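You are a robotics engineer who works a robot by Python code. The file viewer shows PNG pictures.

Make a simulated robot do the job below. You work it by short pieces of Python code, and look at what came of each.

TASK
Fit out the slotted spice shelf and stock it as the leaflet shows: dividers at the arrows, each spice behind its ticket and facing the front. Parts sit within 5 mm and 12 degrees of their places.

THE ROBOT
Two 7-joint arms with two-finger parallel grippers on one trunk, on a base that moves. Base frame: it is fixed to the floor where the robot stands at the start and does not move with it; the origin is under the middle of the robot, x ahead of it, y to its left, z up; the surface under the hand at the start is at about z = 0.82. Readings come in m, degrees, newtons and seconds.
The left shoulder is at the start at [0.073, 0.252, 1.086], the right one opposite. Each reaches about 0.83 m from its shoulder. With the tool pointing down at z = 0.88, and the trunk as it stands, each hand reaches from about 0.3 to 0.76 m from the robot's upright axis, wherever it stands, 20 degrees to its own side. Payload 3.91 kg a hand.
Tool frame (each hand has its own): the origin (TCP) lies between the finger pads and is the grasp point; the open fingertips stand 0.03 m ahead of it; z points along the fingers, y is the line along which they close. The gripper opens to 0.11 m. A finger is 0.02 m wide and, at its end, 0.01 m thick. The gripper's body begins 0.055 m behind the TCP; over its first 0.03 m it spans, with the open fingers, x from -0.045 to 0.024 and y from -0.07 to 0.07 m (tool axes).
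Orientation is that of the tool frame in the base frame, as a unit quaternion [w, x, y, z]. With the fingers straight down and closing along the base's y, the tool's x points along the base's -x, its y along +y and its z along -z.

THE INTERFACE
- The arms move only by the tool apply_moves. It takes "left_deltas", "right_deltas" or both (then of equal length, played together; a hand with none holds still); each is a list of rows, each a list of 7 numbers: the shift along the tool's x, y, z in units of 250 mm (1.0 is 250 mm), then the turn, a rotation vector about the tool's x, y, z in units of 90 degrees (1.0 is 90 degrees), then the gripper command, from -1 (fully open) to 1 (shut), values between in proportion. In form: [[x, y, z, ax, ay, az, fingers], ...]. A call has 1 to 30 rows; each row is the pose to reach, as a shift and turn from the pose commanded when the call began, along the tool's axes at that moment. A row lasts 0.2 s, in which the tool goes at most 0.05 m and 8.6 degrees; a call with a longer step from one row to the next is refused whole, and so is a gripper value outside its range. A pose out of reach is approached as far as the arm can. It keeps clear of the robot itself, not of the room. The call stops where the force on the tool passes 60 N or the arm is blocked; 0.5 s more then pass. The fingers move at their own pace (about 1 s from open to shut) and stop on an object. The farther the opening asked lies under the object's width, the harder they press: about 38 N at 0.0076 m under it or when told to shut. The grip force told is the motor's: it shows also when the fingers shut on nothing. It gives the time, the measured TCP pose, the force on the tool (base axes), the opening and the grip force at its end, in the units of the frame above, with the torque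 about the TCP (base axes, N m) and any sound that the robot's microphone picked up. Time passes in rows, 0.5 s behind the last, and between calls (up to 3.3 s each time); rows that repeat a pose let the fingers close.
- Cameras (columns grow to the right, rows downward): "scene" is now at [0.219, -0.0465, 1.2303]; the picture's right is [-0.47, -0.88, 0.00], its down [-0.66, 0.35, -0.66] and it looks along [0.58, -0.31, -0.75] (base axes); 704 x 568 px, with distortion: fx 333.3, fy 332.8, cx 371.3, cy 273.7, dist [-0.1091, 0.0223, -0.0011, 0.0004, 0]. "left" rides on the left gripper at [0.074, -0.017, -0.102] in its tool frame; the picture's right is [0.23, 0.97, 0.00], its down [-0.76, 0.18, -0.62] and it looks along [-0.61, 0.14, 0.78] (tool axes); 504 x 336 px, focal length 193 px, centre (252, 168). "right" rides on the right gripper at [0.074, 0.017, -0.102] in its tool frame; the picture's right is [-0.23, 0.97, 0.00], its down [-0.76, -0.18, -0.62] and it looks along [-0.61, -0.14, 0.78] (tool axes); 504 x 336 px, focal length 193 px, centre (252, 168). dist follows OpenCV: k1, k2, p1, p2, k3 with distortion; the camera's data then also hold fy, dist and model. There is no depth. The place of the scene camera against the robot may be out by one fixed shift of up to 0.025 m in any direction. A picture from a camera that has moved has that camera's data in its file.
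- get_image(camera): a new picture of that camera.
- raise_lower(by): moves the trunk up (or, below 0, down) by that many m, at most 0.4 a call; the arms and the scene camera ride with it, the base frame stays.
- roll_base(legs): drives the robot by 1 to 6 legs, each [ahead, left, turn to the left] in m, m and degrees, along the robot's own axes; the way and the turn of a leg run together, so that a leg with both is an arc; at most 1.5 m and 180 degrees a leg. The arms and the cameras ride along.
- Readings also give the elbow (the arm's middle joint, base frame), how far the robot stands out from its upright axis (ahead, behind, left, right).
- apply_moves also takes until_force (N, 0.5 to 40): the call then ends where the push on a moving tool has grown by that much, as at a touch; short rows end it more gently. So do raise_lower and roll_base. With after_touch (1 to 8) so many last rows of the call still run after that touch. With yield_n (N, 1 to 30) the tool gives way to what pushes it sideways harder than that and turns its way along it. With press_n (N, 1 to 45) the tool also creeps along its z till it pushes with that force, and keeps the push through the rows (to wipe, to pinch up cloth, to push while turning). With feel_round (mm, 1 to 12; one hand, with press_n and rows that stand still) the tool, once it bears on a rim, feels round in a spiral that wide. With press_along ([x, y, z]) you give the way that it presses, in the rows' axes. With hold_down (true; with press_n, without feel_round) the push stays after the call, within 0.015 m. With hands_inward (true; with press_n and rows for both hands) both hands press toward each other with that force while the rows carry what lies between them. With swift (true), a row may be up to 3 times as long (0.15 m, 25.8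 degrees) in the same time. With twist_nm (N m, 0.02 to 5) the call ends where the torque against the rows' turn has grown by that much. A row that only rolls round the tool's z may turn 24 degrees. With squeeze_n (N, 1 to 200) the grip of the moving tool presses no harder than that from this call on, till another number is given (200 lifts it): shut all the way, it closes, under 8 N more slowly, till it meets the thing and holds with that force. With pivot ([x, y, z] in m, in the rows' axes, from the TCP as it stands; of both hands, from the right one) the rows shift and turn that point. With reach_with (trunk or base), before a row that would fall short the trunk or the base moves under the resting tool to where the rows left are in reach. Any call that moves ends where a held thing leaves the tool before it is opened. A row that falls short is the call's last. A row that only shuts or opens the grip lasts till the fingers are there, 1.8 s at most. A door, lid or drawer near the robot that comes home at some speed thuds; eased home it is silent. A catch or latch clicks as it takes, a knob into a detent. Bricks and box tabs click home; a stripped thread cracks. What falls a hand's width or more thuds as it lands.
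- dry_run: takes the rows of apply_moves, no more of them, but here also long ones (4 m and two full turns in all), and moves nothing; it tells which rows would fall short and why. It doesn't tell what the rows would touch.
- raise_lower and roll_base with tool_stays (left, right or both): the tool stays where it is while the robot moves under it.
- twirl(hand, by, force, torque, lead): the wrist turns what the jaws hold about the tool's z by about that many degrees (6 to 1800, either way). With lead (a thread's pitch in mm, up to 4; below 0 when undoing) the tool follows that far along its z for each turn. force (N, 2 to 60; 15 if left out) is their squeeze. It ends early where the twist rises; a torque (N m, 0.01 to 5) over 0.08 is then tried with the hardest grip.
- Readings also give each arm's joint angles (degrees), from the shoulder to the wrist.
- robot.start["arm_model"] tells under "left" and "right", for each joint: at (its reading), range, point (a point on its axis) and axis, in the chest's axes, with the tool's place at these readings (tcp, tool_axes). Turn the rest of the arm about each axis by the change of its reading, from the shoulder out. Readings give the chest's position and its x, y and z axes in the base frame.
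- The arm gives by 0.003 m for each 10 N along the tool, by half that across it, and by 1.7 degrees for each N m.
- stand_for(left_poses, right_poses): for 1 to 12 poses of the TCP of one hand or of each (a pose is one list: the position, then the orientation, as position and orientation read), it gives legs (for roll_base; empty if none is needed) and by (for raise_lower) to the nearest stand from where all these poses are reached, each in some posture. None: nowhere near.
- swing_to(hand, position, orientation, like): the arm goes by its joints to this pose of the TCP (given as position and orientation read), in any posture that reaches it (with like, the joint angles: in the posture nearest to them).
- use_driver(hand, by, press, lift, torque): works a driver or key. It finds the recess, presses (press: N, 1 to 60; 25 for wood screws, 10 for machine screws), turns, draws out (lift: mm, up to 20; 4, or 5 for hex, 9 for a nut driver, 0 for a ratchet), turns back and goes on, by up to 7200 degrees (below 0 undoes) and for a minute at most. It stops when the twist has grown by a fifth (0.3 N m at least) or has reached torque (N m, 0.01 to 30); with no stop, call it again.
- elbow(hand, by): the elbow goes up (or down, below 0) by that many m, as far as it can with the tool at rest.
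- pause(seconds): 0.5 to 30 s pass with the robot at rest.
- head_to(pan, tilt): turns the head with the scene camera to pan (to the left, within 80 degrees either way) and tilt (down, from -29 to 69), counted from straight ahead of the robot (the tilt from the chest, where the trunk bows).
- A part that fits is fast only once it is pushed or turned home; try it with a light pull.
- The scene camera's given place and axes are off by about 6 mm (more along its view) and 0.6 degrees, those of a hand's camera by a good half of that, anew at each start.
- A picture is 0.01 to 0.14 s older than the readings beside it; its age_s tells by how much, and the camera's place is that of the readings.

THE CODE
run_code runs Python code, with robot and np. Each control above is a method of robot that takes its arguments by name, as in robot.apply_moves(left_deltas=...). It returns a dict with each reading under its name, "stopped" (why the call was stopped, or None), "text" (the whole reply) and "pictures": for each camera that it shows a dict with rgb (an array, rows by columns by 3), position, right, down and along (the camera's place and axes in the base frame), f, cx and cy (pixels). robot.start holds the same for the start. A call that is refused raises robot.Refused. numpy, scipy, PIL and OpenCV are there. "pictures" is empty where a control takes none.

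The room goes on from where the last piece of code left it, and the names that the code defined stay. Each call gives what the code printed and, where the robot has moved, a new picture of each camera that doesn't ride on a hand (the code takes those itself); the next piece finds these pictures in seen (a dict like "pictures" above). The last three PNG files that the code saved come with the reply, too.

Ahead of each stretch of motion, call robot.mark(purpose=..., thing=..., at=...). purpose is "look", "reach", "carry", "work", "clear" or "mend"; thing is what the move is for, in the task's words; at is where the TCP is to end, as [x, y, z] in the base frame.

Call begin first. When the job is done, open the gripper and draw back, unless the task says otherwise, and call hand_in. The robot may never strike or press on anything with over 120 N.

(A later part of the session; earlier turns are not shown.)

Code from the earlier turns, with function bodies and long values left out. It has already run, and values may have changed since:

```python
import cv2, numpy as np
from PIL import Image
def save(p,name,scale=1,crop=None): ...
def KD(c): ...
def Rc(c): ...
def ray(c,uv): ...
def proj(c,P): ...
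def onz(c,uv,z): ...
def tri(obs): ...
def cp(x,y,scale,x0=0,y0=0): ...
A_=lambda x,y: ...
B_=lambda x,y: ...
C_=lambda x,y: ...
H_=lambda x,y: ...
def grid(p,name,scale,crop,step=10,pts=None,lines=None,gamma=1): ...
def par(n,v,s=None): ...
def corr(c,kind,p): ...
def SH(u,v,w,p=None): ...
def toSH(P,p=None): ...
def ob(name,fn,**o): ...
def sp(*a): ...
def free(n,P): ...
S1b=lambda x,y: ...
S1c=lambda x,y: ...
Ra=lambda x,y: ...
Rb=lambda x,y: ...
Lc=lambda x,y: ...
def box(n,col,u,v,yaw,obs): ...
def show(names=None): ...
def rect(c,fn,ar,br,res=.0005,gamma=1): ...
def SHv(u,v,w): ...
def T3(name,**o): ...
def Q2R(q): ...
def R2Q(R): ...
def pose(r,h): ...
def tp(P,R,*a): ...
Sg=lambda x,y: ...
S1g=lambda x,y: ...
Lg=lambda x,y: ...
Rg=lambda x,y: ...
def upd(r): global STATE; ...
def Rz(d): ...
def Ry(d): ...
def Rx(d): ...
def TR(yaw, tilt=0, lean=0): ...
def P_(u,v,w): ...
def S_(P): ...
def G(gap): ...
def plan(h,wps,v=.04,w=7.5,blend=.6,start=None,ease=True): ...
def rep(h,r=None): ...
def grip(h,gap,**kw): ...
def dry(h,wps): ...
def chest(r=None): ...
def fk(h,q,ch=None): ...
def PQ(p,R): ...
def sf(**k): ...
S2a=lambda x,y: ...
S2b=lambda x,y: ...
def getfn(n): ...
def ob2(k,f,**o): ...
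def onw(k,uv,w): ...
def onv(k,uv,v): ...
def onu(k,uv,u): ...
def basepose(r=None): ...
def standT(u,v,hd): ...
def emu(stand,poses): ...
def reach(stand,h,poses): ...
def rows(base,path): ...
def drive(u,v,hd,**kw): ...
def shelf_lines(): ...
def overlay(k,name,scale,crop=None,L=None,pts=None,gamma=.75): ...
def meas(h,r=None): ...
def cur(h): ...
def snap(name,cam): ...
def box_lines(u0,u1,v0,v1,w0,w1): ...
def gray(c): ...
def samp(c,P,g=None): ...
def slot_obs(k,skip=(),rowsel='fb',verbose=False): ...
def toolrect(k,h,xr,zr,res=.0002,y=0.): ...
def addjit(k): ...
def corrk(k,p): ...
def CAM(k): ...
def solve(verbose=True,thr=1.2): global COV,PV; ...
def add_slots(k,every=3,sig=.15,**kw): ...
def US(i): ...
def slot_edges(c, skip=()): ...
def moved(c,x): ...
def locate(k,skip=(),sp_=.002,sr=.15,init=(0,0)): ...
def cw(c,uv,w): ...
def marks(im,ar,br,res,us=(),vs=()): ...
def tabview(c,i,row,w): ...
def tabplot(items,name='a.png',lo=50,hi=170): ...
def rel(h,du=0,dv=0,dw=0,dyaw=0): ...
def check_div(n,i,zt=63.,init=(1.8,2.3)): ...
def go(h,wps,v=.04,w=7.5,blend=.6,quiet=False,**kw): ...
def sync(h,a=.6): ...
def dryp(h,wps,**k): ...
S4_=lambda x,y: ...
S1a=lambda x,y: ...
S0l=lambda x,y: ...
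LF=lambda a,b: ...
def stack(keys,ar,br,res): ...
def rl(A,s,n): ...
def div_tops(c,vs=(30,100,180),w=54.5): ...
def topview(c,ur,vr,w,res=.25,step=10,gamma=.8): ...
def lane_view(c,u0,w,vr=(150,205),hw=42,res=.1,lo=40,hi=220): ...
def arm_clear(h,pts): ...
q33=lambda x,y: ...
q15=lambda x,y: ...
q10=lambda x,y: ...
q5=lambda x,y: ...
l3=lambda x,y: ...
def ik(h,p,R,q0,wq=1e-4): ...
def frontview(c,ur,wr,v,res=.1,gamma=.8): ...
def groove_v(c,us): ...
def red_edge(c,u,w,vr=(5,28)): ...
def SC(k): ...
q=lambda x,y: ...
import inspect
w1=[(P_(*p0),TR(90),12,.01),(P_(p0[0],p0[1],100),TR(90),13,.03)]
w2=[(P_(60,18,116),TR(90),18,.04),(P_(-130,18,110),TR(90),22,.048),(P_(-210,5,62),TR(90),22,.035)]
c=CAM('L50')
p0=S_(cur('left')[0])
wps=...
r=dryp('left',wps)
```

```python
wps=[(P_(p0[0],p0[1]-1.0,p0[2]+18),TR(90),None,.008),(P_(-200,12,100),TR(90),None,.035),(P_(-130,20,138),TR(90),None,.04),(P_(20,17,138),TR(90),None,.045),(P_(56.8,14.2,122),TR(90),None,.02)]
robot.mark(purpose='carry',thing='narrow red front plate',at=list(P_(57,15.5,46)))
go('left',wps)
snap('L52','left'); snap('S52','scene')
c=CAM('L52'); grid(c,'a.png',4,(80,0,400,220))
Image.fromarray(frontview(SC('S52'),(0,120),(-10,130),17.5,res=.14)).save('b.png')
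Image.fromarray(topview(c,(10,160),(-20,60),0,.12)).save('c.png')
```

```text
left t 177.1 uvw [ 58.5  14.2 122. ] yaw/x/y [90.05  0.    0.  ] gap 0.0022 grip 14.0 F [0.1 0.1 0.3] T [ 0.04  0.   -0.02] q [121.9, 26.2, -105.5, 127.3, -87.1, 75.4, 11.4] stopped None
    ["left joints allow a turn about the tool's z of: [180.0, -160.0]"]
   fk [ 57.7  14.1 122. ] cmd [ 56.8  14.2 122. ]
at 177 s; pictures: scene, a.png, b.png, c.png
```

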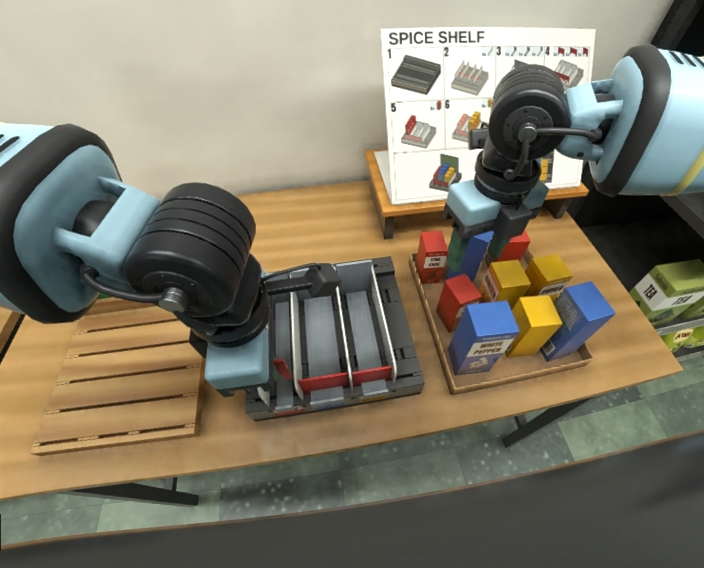

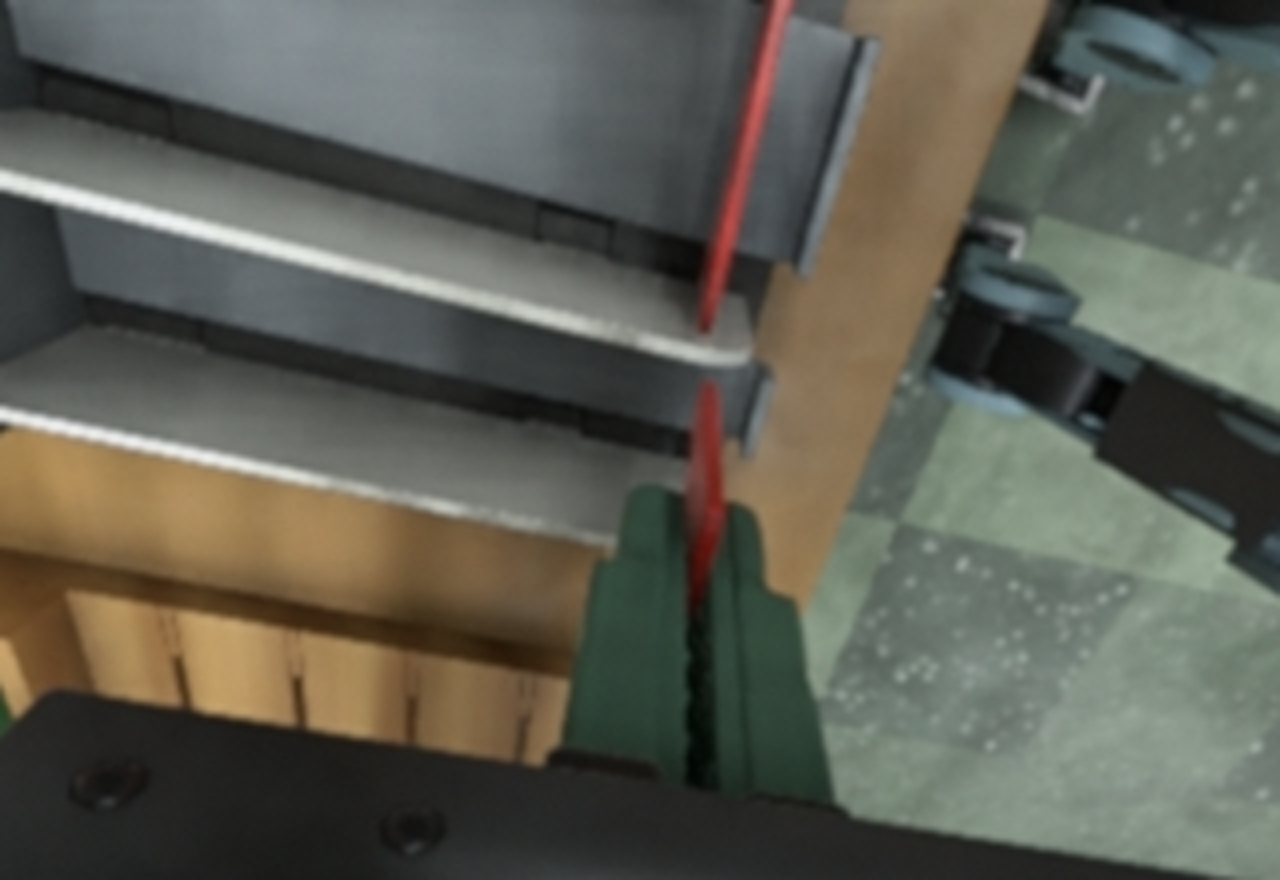

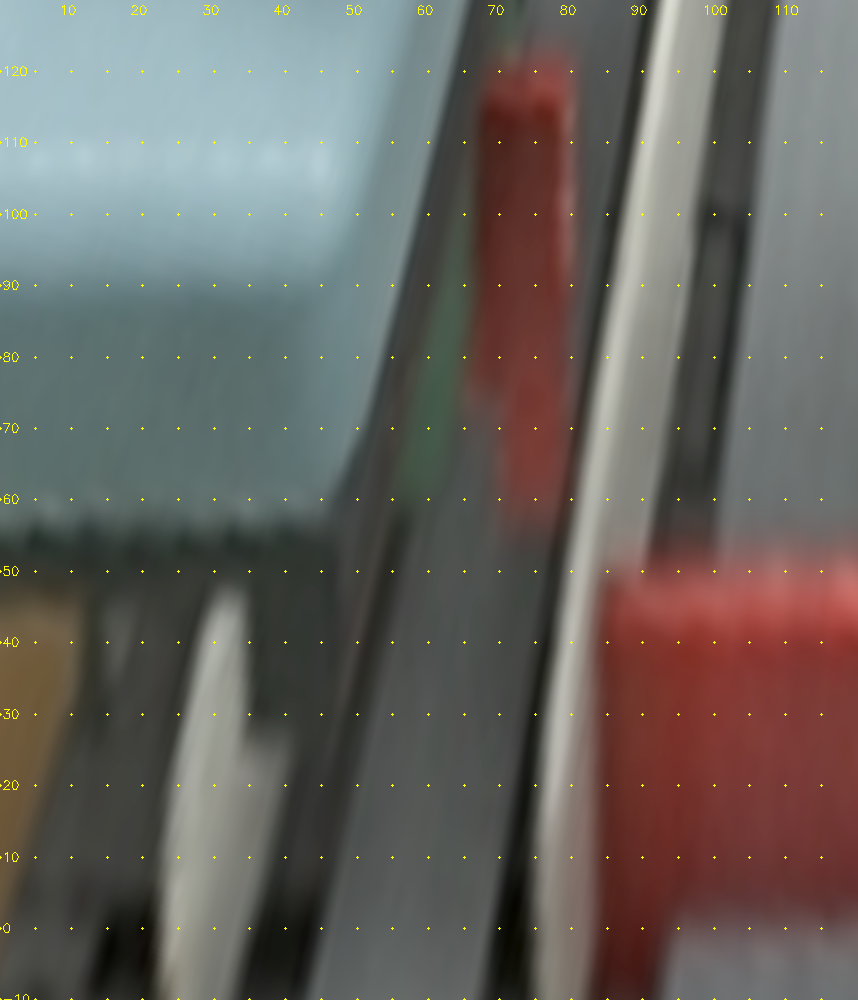

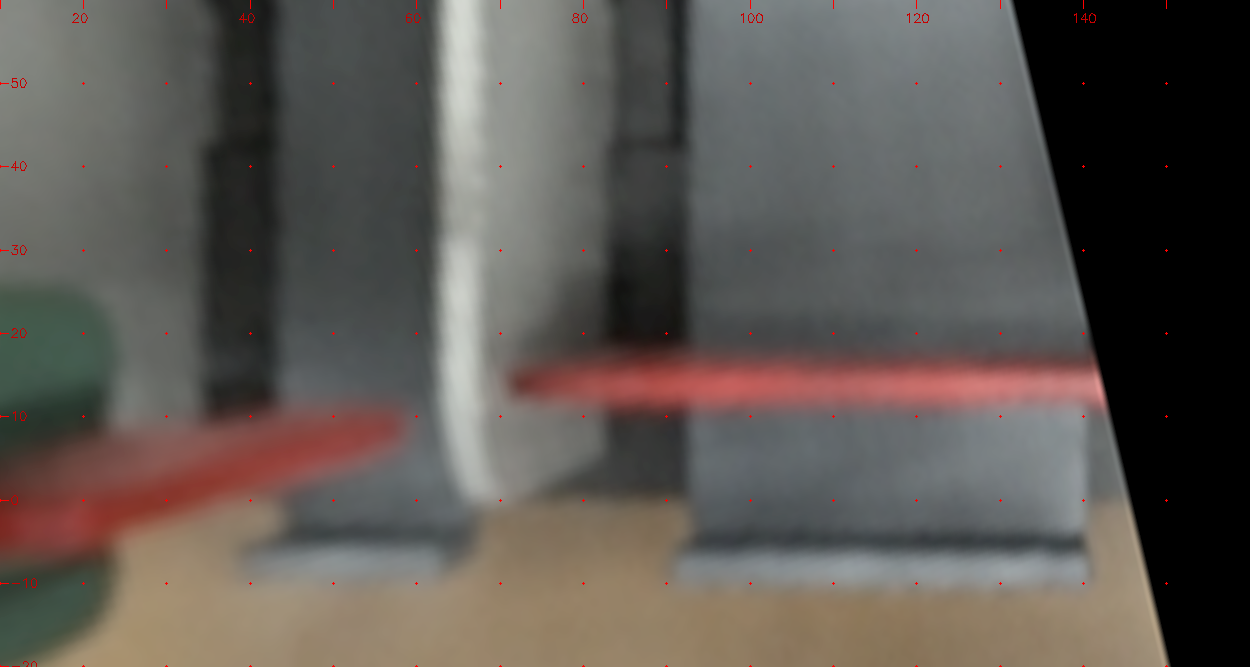

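```python
c=CAM('L52')
for w in (60,62,64): print('foot',w,cw(c,cp(709,383,4,80,0),w))
print('top corner',cw(c,cp(716,512,4,80,0),121))
print('blue plate top',cw(c,cp(707,331,4,80,0),45),cw(c,cp(783,5,4,80,0),45))
print('divider top',cw(c,cp(660,348,4,80,0),54.5),cw(c,cp(400,281,4,80,0),54.5), 'left div',cw(c,cp(580,536,4,80,0),54.5))
s=SC('S52'); g=s['rgb'].astype(np.float32)
uu=np.arange(62,90,.1)
for w in (62,68,85,100,112):
    U,W=np.meshgrid(uu/1000,(w+np.arange(-2,2.1,1))/1000)
    P=SHv(U.ravel(),.016,W.ravel()).reshape(*U.shape,3)
    d=samp(s,P,g[...,0]).mean(0)-samp(s,P,g[...,1]).mean(0)
    m=np.where(d>d.max()/2)[0]; print(w,uu[m[0]].round(1),uu[m[-1]].round(1))
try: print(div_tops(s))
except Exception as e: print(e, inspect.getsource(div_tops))
```

```text
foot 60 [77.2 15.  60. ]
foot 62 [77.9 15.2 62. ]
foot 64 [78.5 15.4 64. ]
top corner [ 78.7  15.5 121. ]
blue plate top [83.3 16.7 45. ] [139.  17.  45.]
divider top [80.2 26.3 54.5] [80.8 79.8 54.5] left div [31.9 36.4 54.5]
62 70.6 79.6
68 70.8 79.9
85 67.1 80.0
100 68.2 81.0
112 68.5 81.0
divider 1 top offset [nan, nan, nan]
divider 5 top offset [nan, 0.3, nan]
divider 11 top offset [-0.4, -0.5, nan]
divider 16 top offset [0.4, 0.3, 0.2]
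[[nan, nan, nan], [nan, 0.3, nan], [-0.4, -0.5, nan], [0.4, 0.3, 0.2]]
at 177 s; pictures: none, as the robot has not moved
```

```python
p0=S_(cur('left')[0]); Rt=TR(90,1.0)
go('left',[(P_(p0[0]-1.3,p0[1]+.9,p0[2]-2),Rt,None,.002),(P_(p0[0]-1.3,p0[1]+.9,p0[2]-12),Rt,None,.003),(P_(p0[0]-1.3,p0[1]+.9,69),Rt,None,.005)],until_force=4)
snap('L53','left'); c=CAM('L53'); grid(c,'a.png',4,(80,0,400,220))
Image.fromarray(topview(c,(10,160),(-20,60),0,.12)).save('b.png')
wf=S_(meas('left')[0])[2]-60
print('foot',cw(c,cp(709,383,4,80,0),wf))
```

```text
left t 180.3 uvw [56.7 16.  68.5] yaw/x/y [90.12  0.12  0.76] gap 0.0022 grip 12.6 F [-0.8  0.5 -0.4] T [-0.   -0.02 -0.03] q [115.7, 26.1, -110.0, 126.2, -96.0, 72.0, 12.3] stopped None
    ["left joints allow a turn about the tool's z of: [180.0, -160.0]"]
   fk [55.1 15.4 68.5] cmd [55.5 15.1 69. ]
foot [75.3 16.6  8.5]
at 180 s; pictures: scene, a.png, b.png
```

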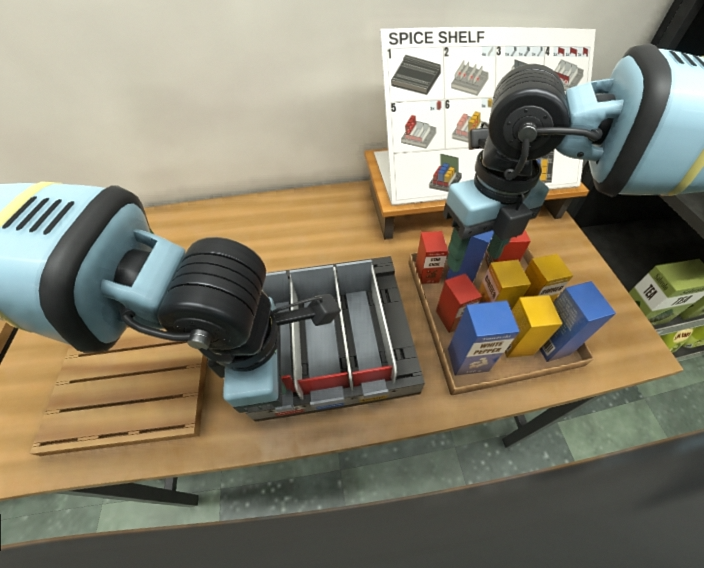

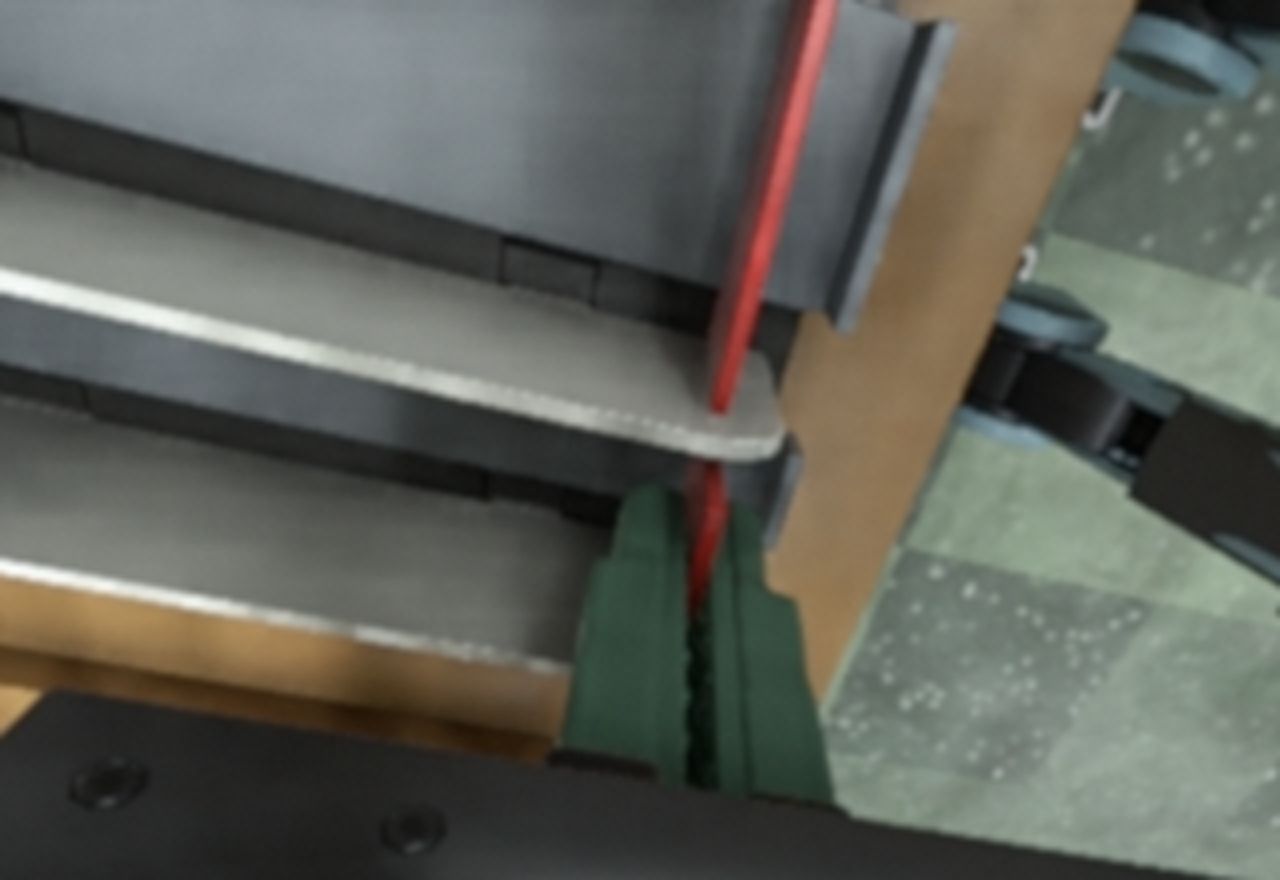

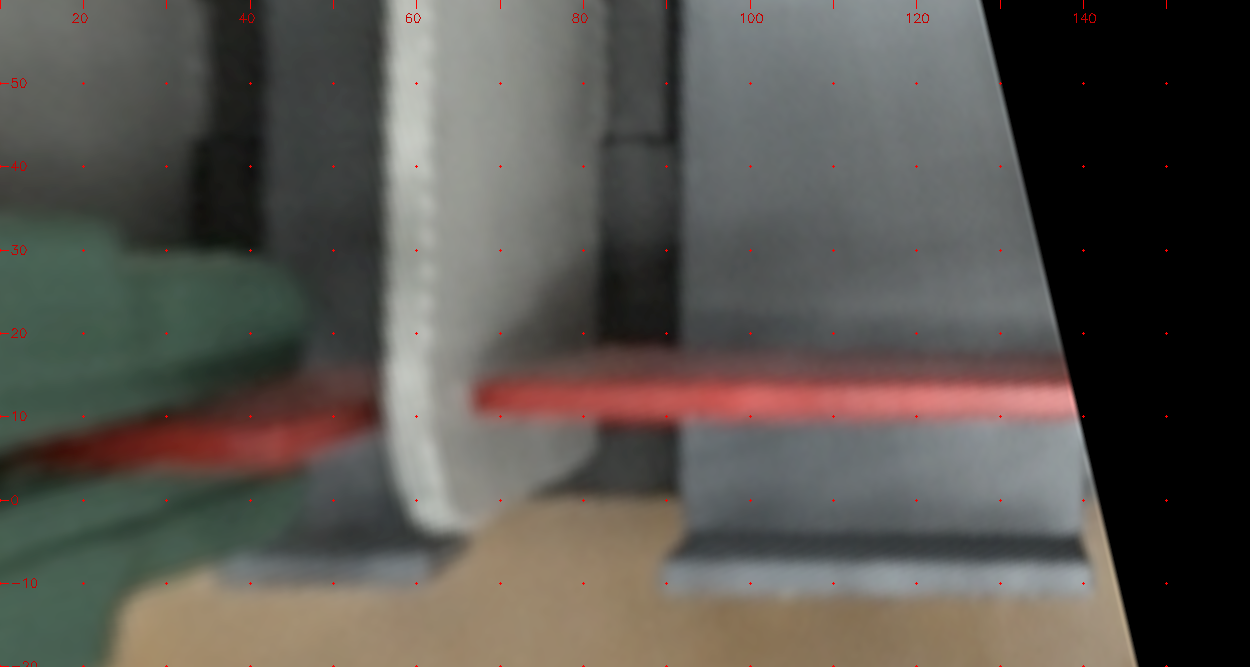

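```python
go('left',[(*rel('left',.7,0,-4),None,.002),(*rel('left',.7,0,-27),None,.0022)],until_force=4)
snap('L54','left'); c=CAM('L54'); grid(c,'a.png',4,(80,0,400,220))
```

```text
ended short by [2.5 0.8 5.3]
left t 183.5 uvw [58.4 16.3 46.9] yaw/x/y [90.12  0.12  0.76] gap 0.0022 grip 12.3 F [ 0.1 -0.6  0.9] T [-0.01  0.02  0.05] q [113.7, 24.9, -112.4, 124.8, -99.1, 70.1, 13.0] stopped stopped in row 13 (left hand): the force on the tool changed by as much as was asked; the commanded pose now lies on the row's line, as far along as the tool got
    ["left joints allow a turn about the tool's z of: [180.0, -160.0]", "stopped in row 13 (left hand): the force on the tool changed by as much as was asked; the commanded pose now lies on the row's line, as far along as the tool got"]
   fk [59.  15.4 47.7] cmd [56.2 15.1 47.3]
at 183 s; pictures: scene, a.png
```

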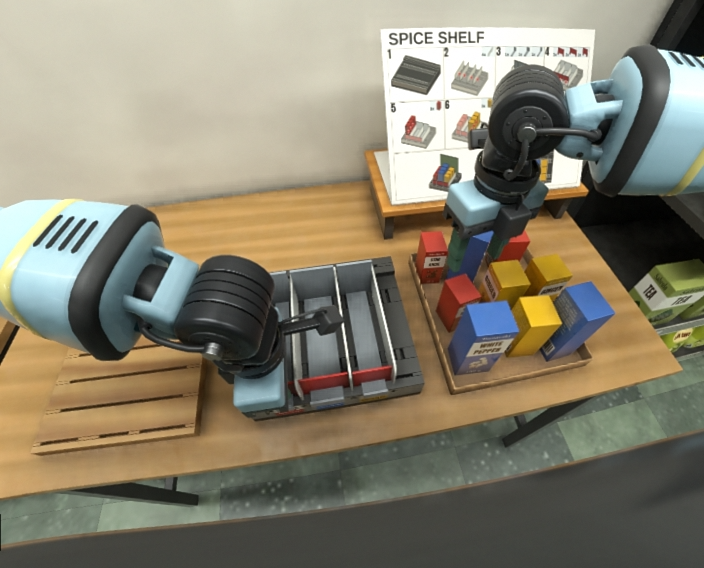

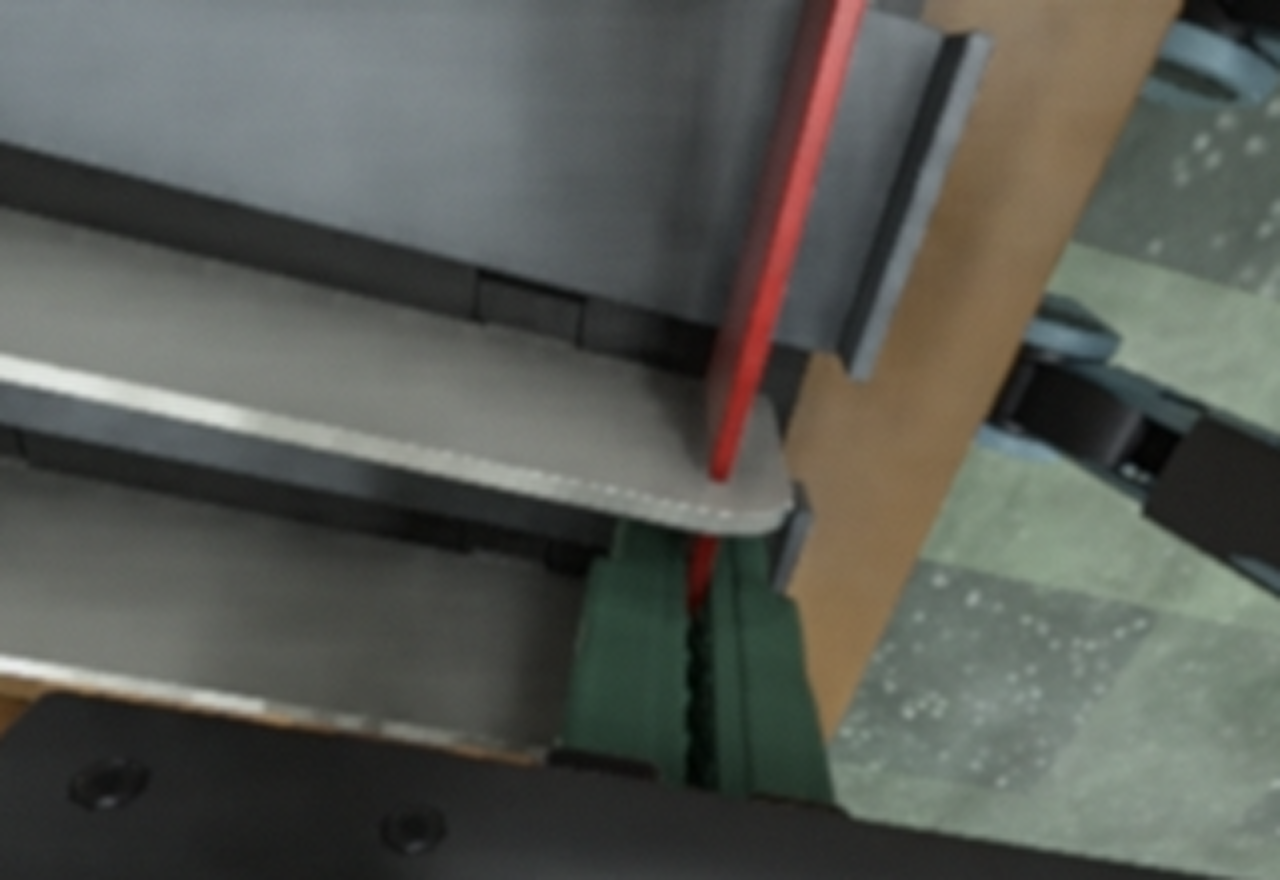

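```python
p0=S_(cur('left')[0])
w2=[(P_(-20,60,170),TR(90),18,.045),(P_(-170,190,240),TR(90),24,.048),(P_(-211,241,228),TR(90),24,.03)]
print(dryp('left',[(P_(p0[0],p0[1],100),TR(90),13,.03)]+w2)['text'][:200])
robot.mark(purpose='clear',thing='narrow red front plate',at=list(P_(-211,241,228)))
grip('left',12)
go('left',[(P_(p0[0],p0[1],102),TR(90),13,.03)]+w2)
snap('L55','left'); snap('S55','scene'); snap('R55','right')
grid(CAM('L55'),'a.png',3,(0,0,504,336))
grid(CAM('S55'),'b.png',5,(230,250,440,430))
grid(CAM('R55'),'c.png',3,(0,0,504,336))
```

```text
13 rows: every row is in reach
every row is in reach
left t 184.0 uvw [58.4 16.3 46.9] yaw/x/y [90.12  0.12  0.76] gap 0.0114 grip 0.0 F [ 0.4  0.1 -0.1] T [0.01 0.   0.03] q [113.7, 24.9, -112.4, 124.8, -99.1, 70.2, 13.0] stopped None
    ["left joints allow a turn about the tool's z of: [180.0, -160.0]"]
left t 187.1 uvw [-208.6  241.4  229.5] yaw/x/y [89.96  0.03 -0.16] gap 0.0235 grip 0.1 F [0.1 0.3 1.2] T [0.01 0.01 0.01] q [126.0, 49.6, -101.7, 82.2, -79.4, 93.1, -56.0] stopped None
    ["left joints allow a turn about the tool's z of: [110.0, -230.0]"]
   fk [-208.2  241.8  228.3] cmd [-211.  241.  228.]
at 187 s; pictures: scene, a.png, b.png, c.png
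```

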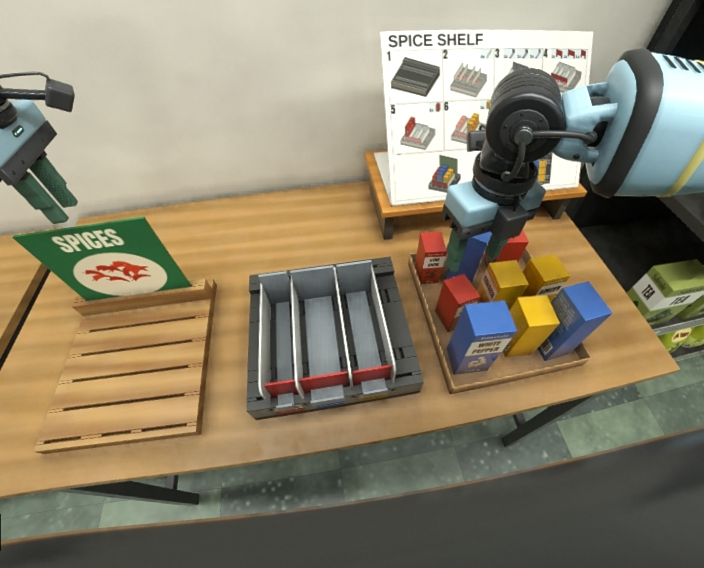

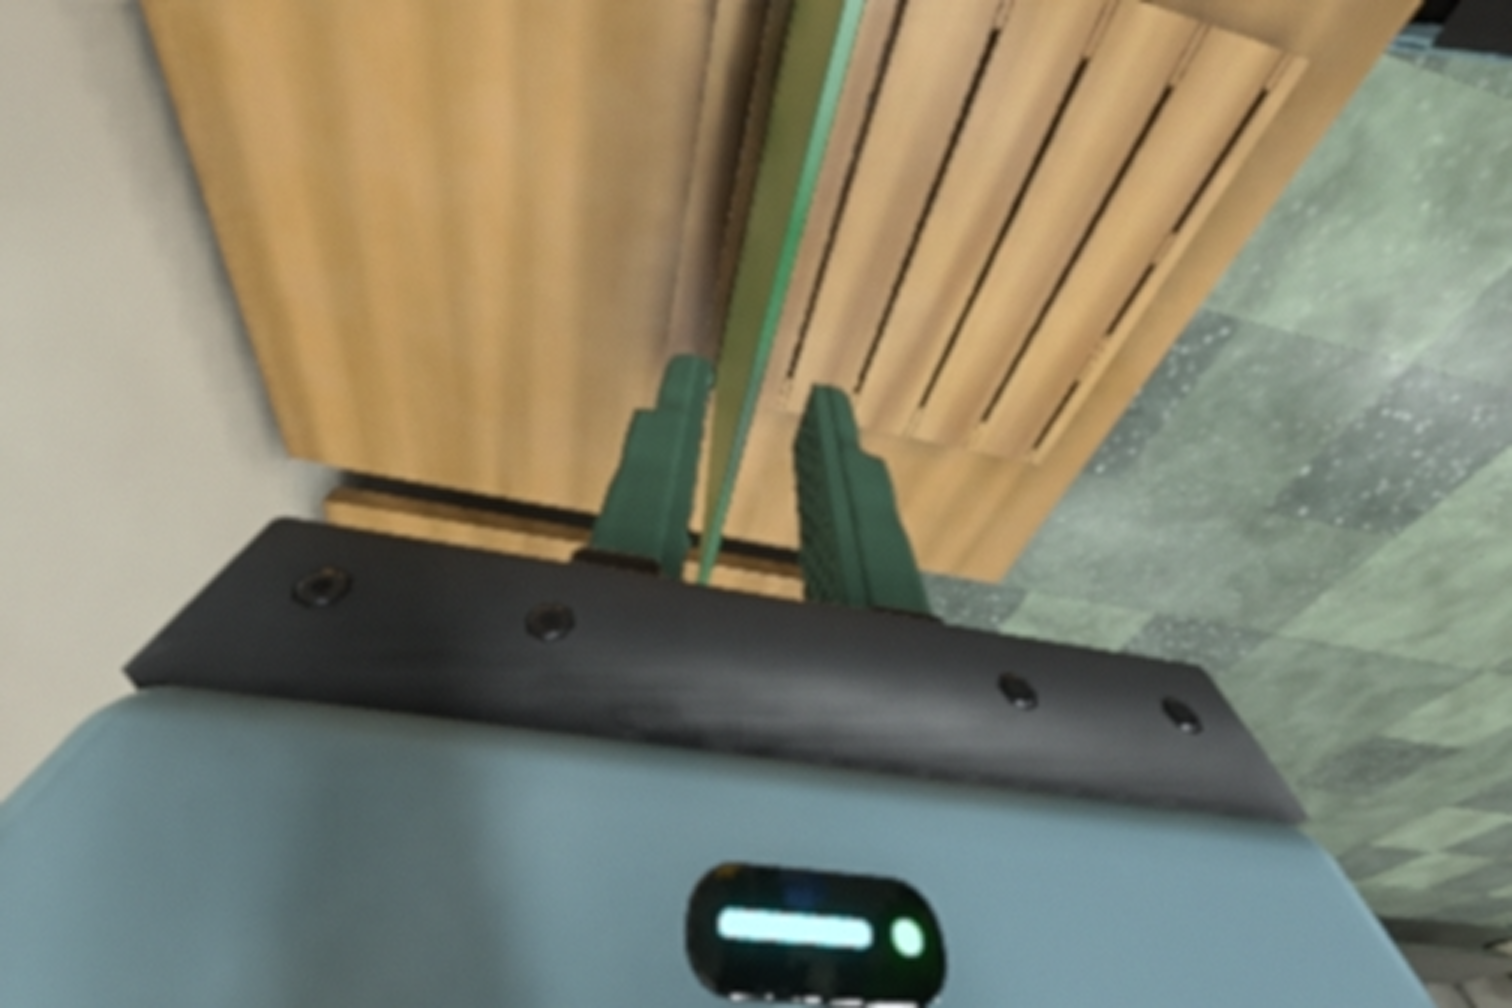

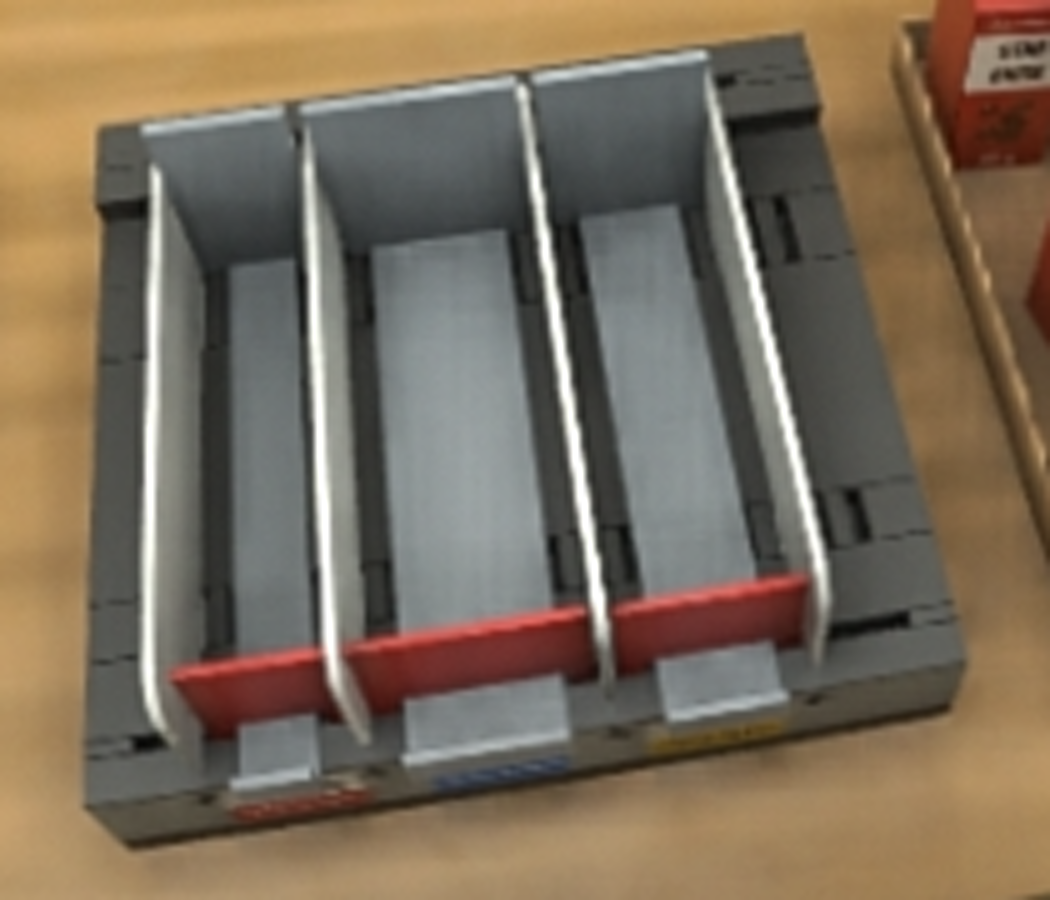

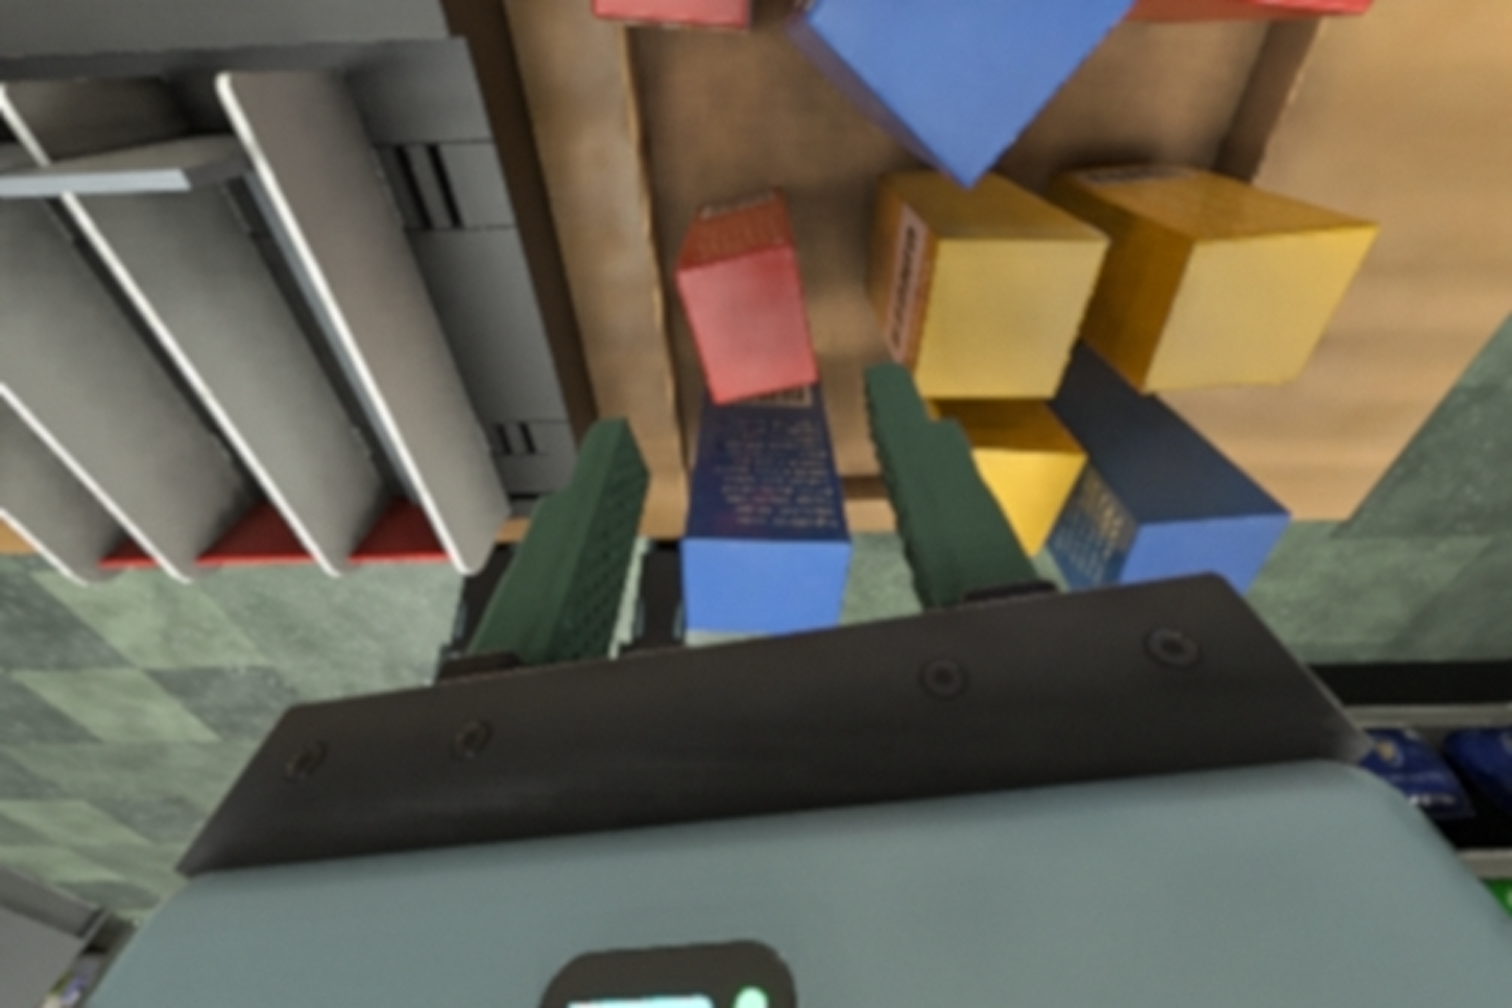

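```python
c=CAM('R55')
def quad(c,pts,w,scale=3,x0=0,y0=0):
    Q=np.array([cw(c,cp(x,y,scale,x0,y0),w)[:2] for x,y in pts]); 
    e=[Q[(i+1)%4]-Q[i] for i in range(4)]
    print('centre',Q.mean(0).round(1),'sides',[round(float(np.linalg.norm(x)),1) for x in e],'ang',[round(float(np.degrees(np.arctan2(x[1],x[0]))),1) for x in e]); return Q
quad(c,[(678,270),(793,245),(818,378),(716,404)],48)
quad(c,[(936,238),(1109,238),(1056,396),(912,397)],64.4)
quad(c,[(1195,243),(1378,225),(1294,379),(1139,391)],64.4)
Image.fromarray(topview(c,(300,480),(60,200),48,.15)).save('a.png')
s=SC('S55'); print(S_(s['position']),S_(SC('S50')['position']))
Image.fromarray(topview(s,(10,240),(-10,190),45,.2)).save('b.png')
Image.fromarray(topview(s,(290,560),(-10,280),48,.27)).save('c.png')
print(div_tops(s))
```

```text
centre [354.6 118.8] sides [38.7, 48.2, 40.1, 51.1] ang [9.7, -78.5, -166.1, 99.9]
centre [435.6 124.3] sides [51.2, 51.9, 50.6, 52.2] ang [-1.9, -90.7, 178.4, 90.0]
centre [514.2 124.5] sides [51.6, 49.2, 52.0, 48.7] ang [3.6, -87.3, -176.9, 92.2]
[ 149.4 -156.   484.5] [ 149.5 -151.4  477.9]
divider 1 top offset [-0.1, 0.2, -0.2]
divider 5 top offset [0.2, 0.6, 0.5]
divider 11 top offset [-0.2, -0.4, -0.6]
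divider 16 top offset [0.4, 0.3, 0.4]
[[-0.1, 0.2, -0.2], [0.2, 0.6, 0.5], [-0.2, -0.4, -0.6], [0.4, 0.3, 0.4]]
at 187 s; pictures: a.png, b.png, c.png
```

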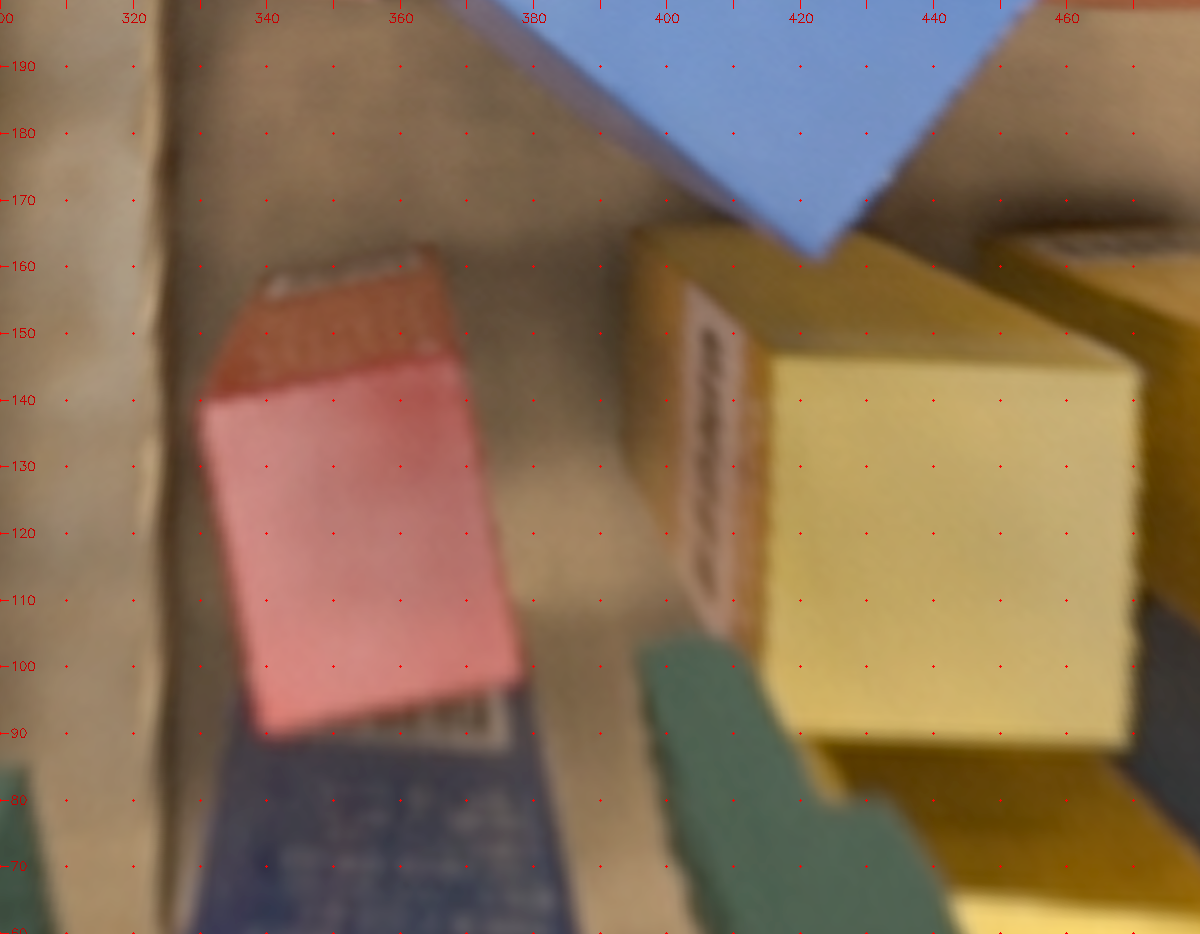

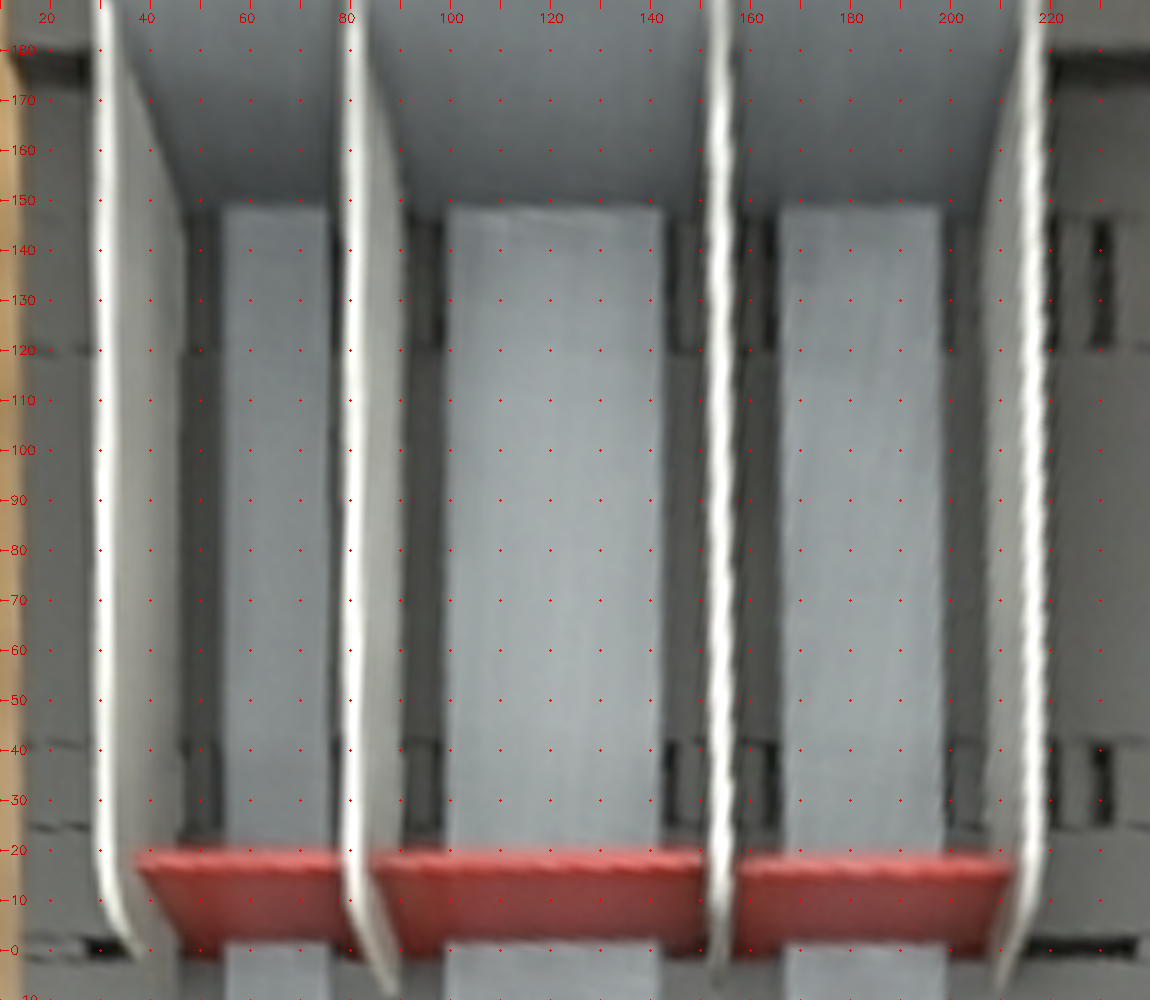

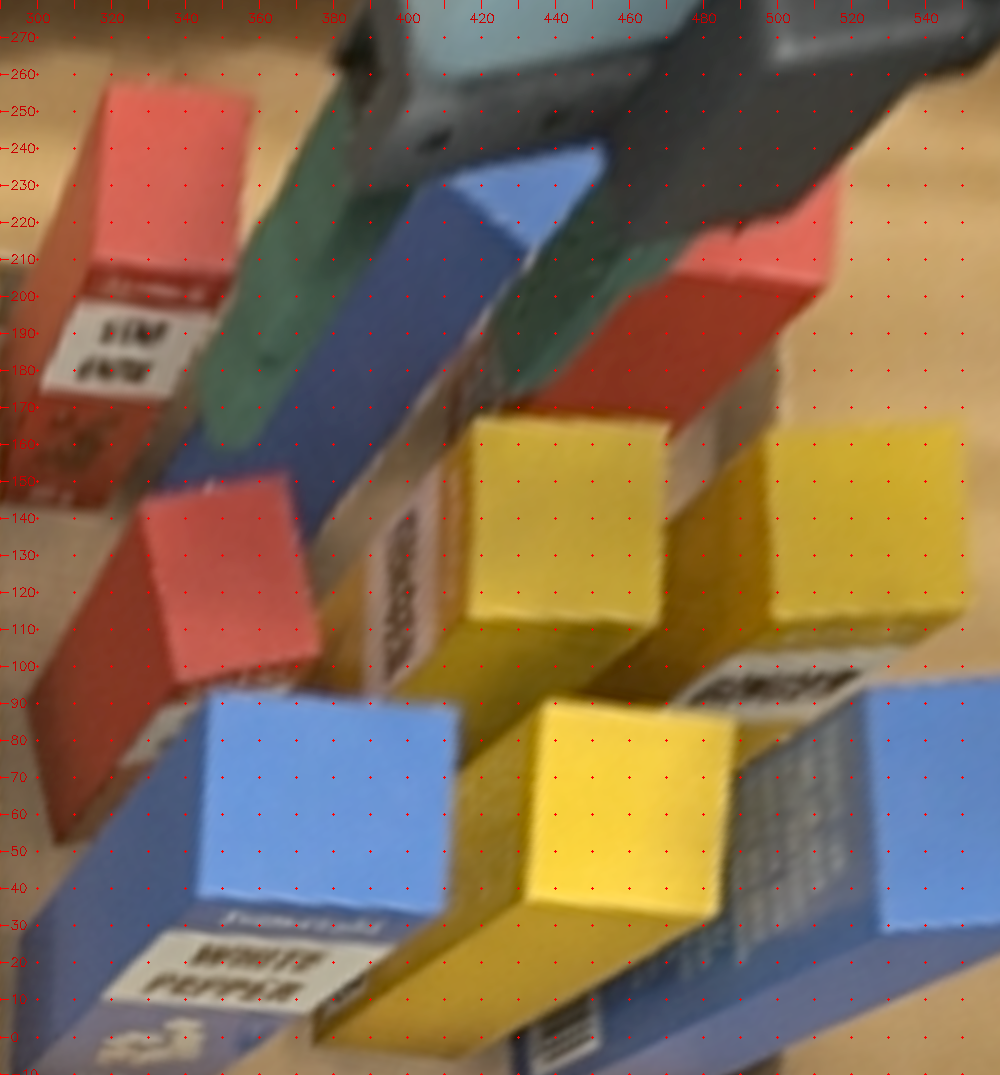

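```python
robot.mark(purpose='reach',thing='red spice box (star anise)',at=list(P_(352.5,122.5,51)))
go('right',[(P_(352.5,122.5,90),TR(190.8),53,.035),(P_(352.5,122.5,51),TR(190.8),53,.02)])
snap('R56','right')
grip('right',30,squeeze_n=15)
snap('R57','right'); snap('S57','scene')
grid(CAM('R56'),'a.png',3,(100,0,400,240))
grid(CAM('R57'),'b.png',3,(100,0,400,240))
```

```text
right t 188.5 uvw [352.5 123.8  52.2] yaw/x/y [-169.33   -0.01    0.11] gap 0.0537 grip 0.0 F [ 0.4 -0.2 -0.3] T [-0.    0.01  0.01] q [107.6, 45.6, -104.6, 109.0, -96.1, 75.6, 51.2] stopped None
    ["right joints allow a turn about the tool's z of: [120.0, -220.0]"]
   fk [353.4 123.2  50.4] cmd [352.5 122.5  51. ]
right t 189.9 uvw [353.  123.7  52.2] yaw/x/y [-169.33   -0.01    0.11] gap 0.0392 grip 13.6 F [ 0.2 -0.7  0.8] T [-0.02 -0.02  0.  ] q [107.6, 45.7, -104.5, 109.0, -96.2, 75.6, 51.2] stopped None
    ["right joints allow a turn about the tool's z of: [120.0, -220.0]"]
at 190 s; pictures: scene, a.png, b.png
```

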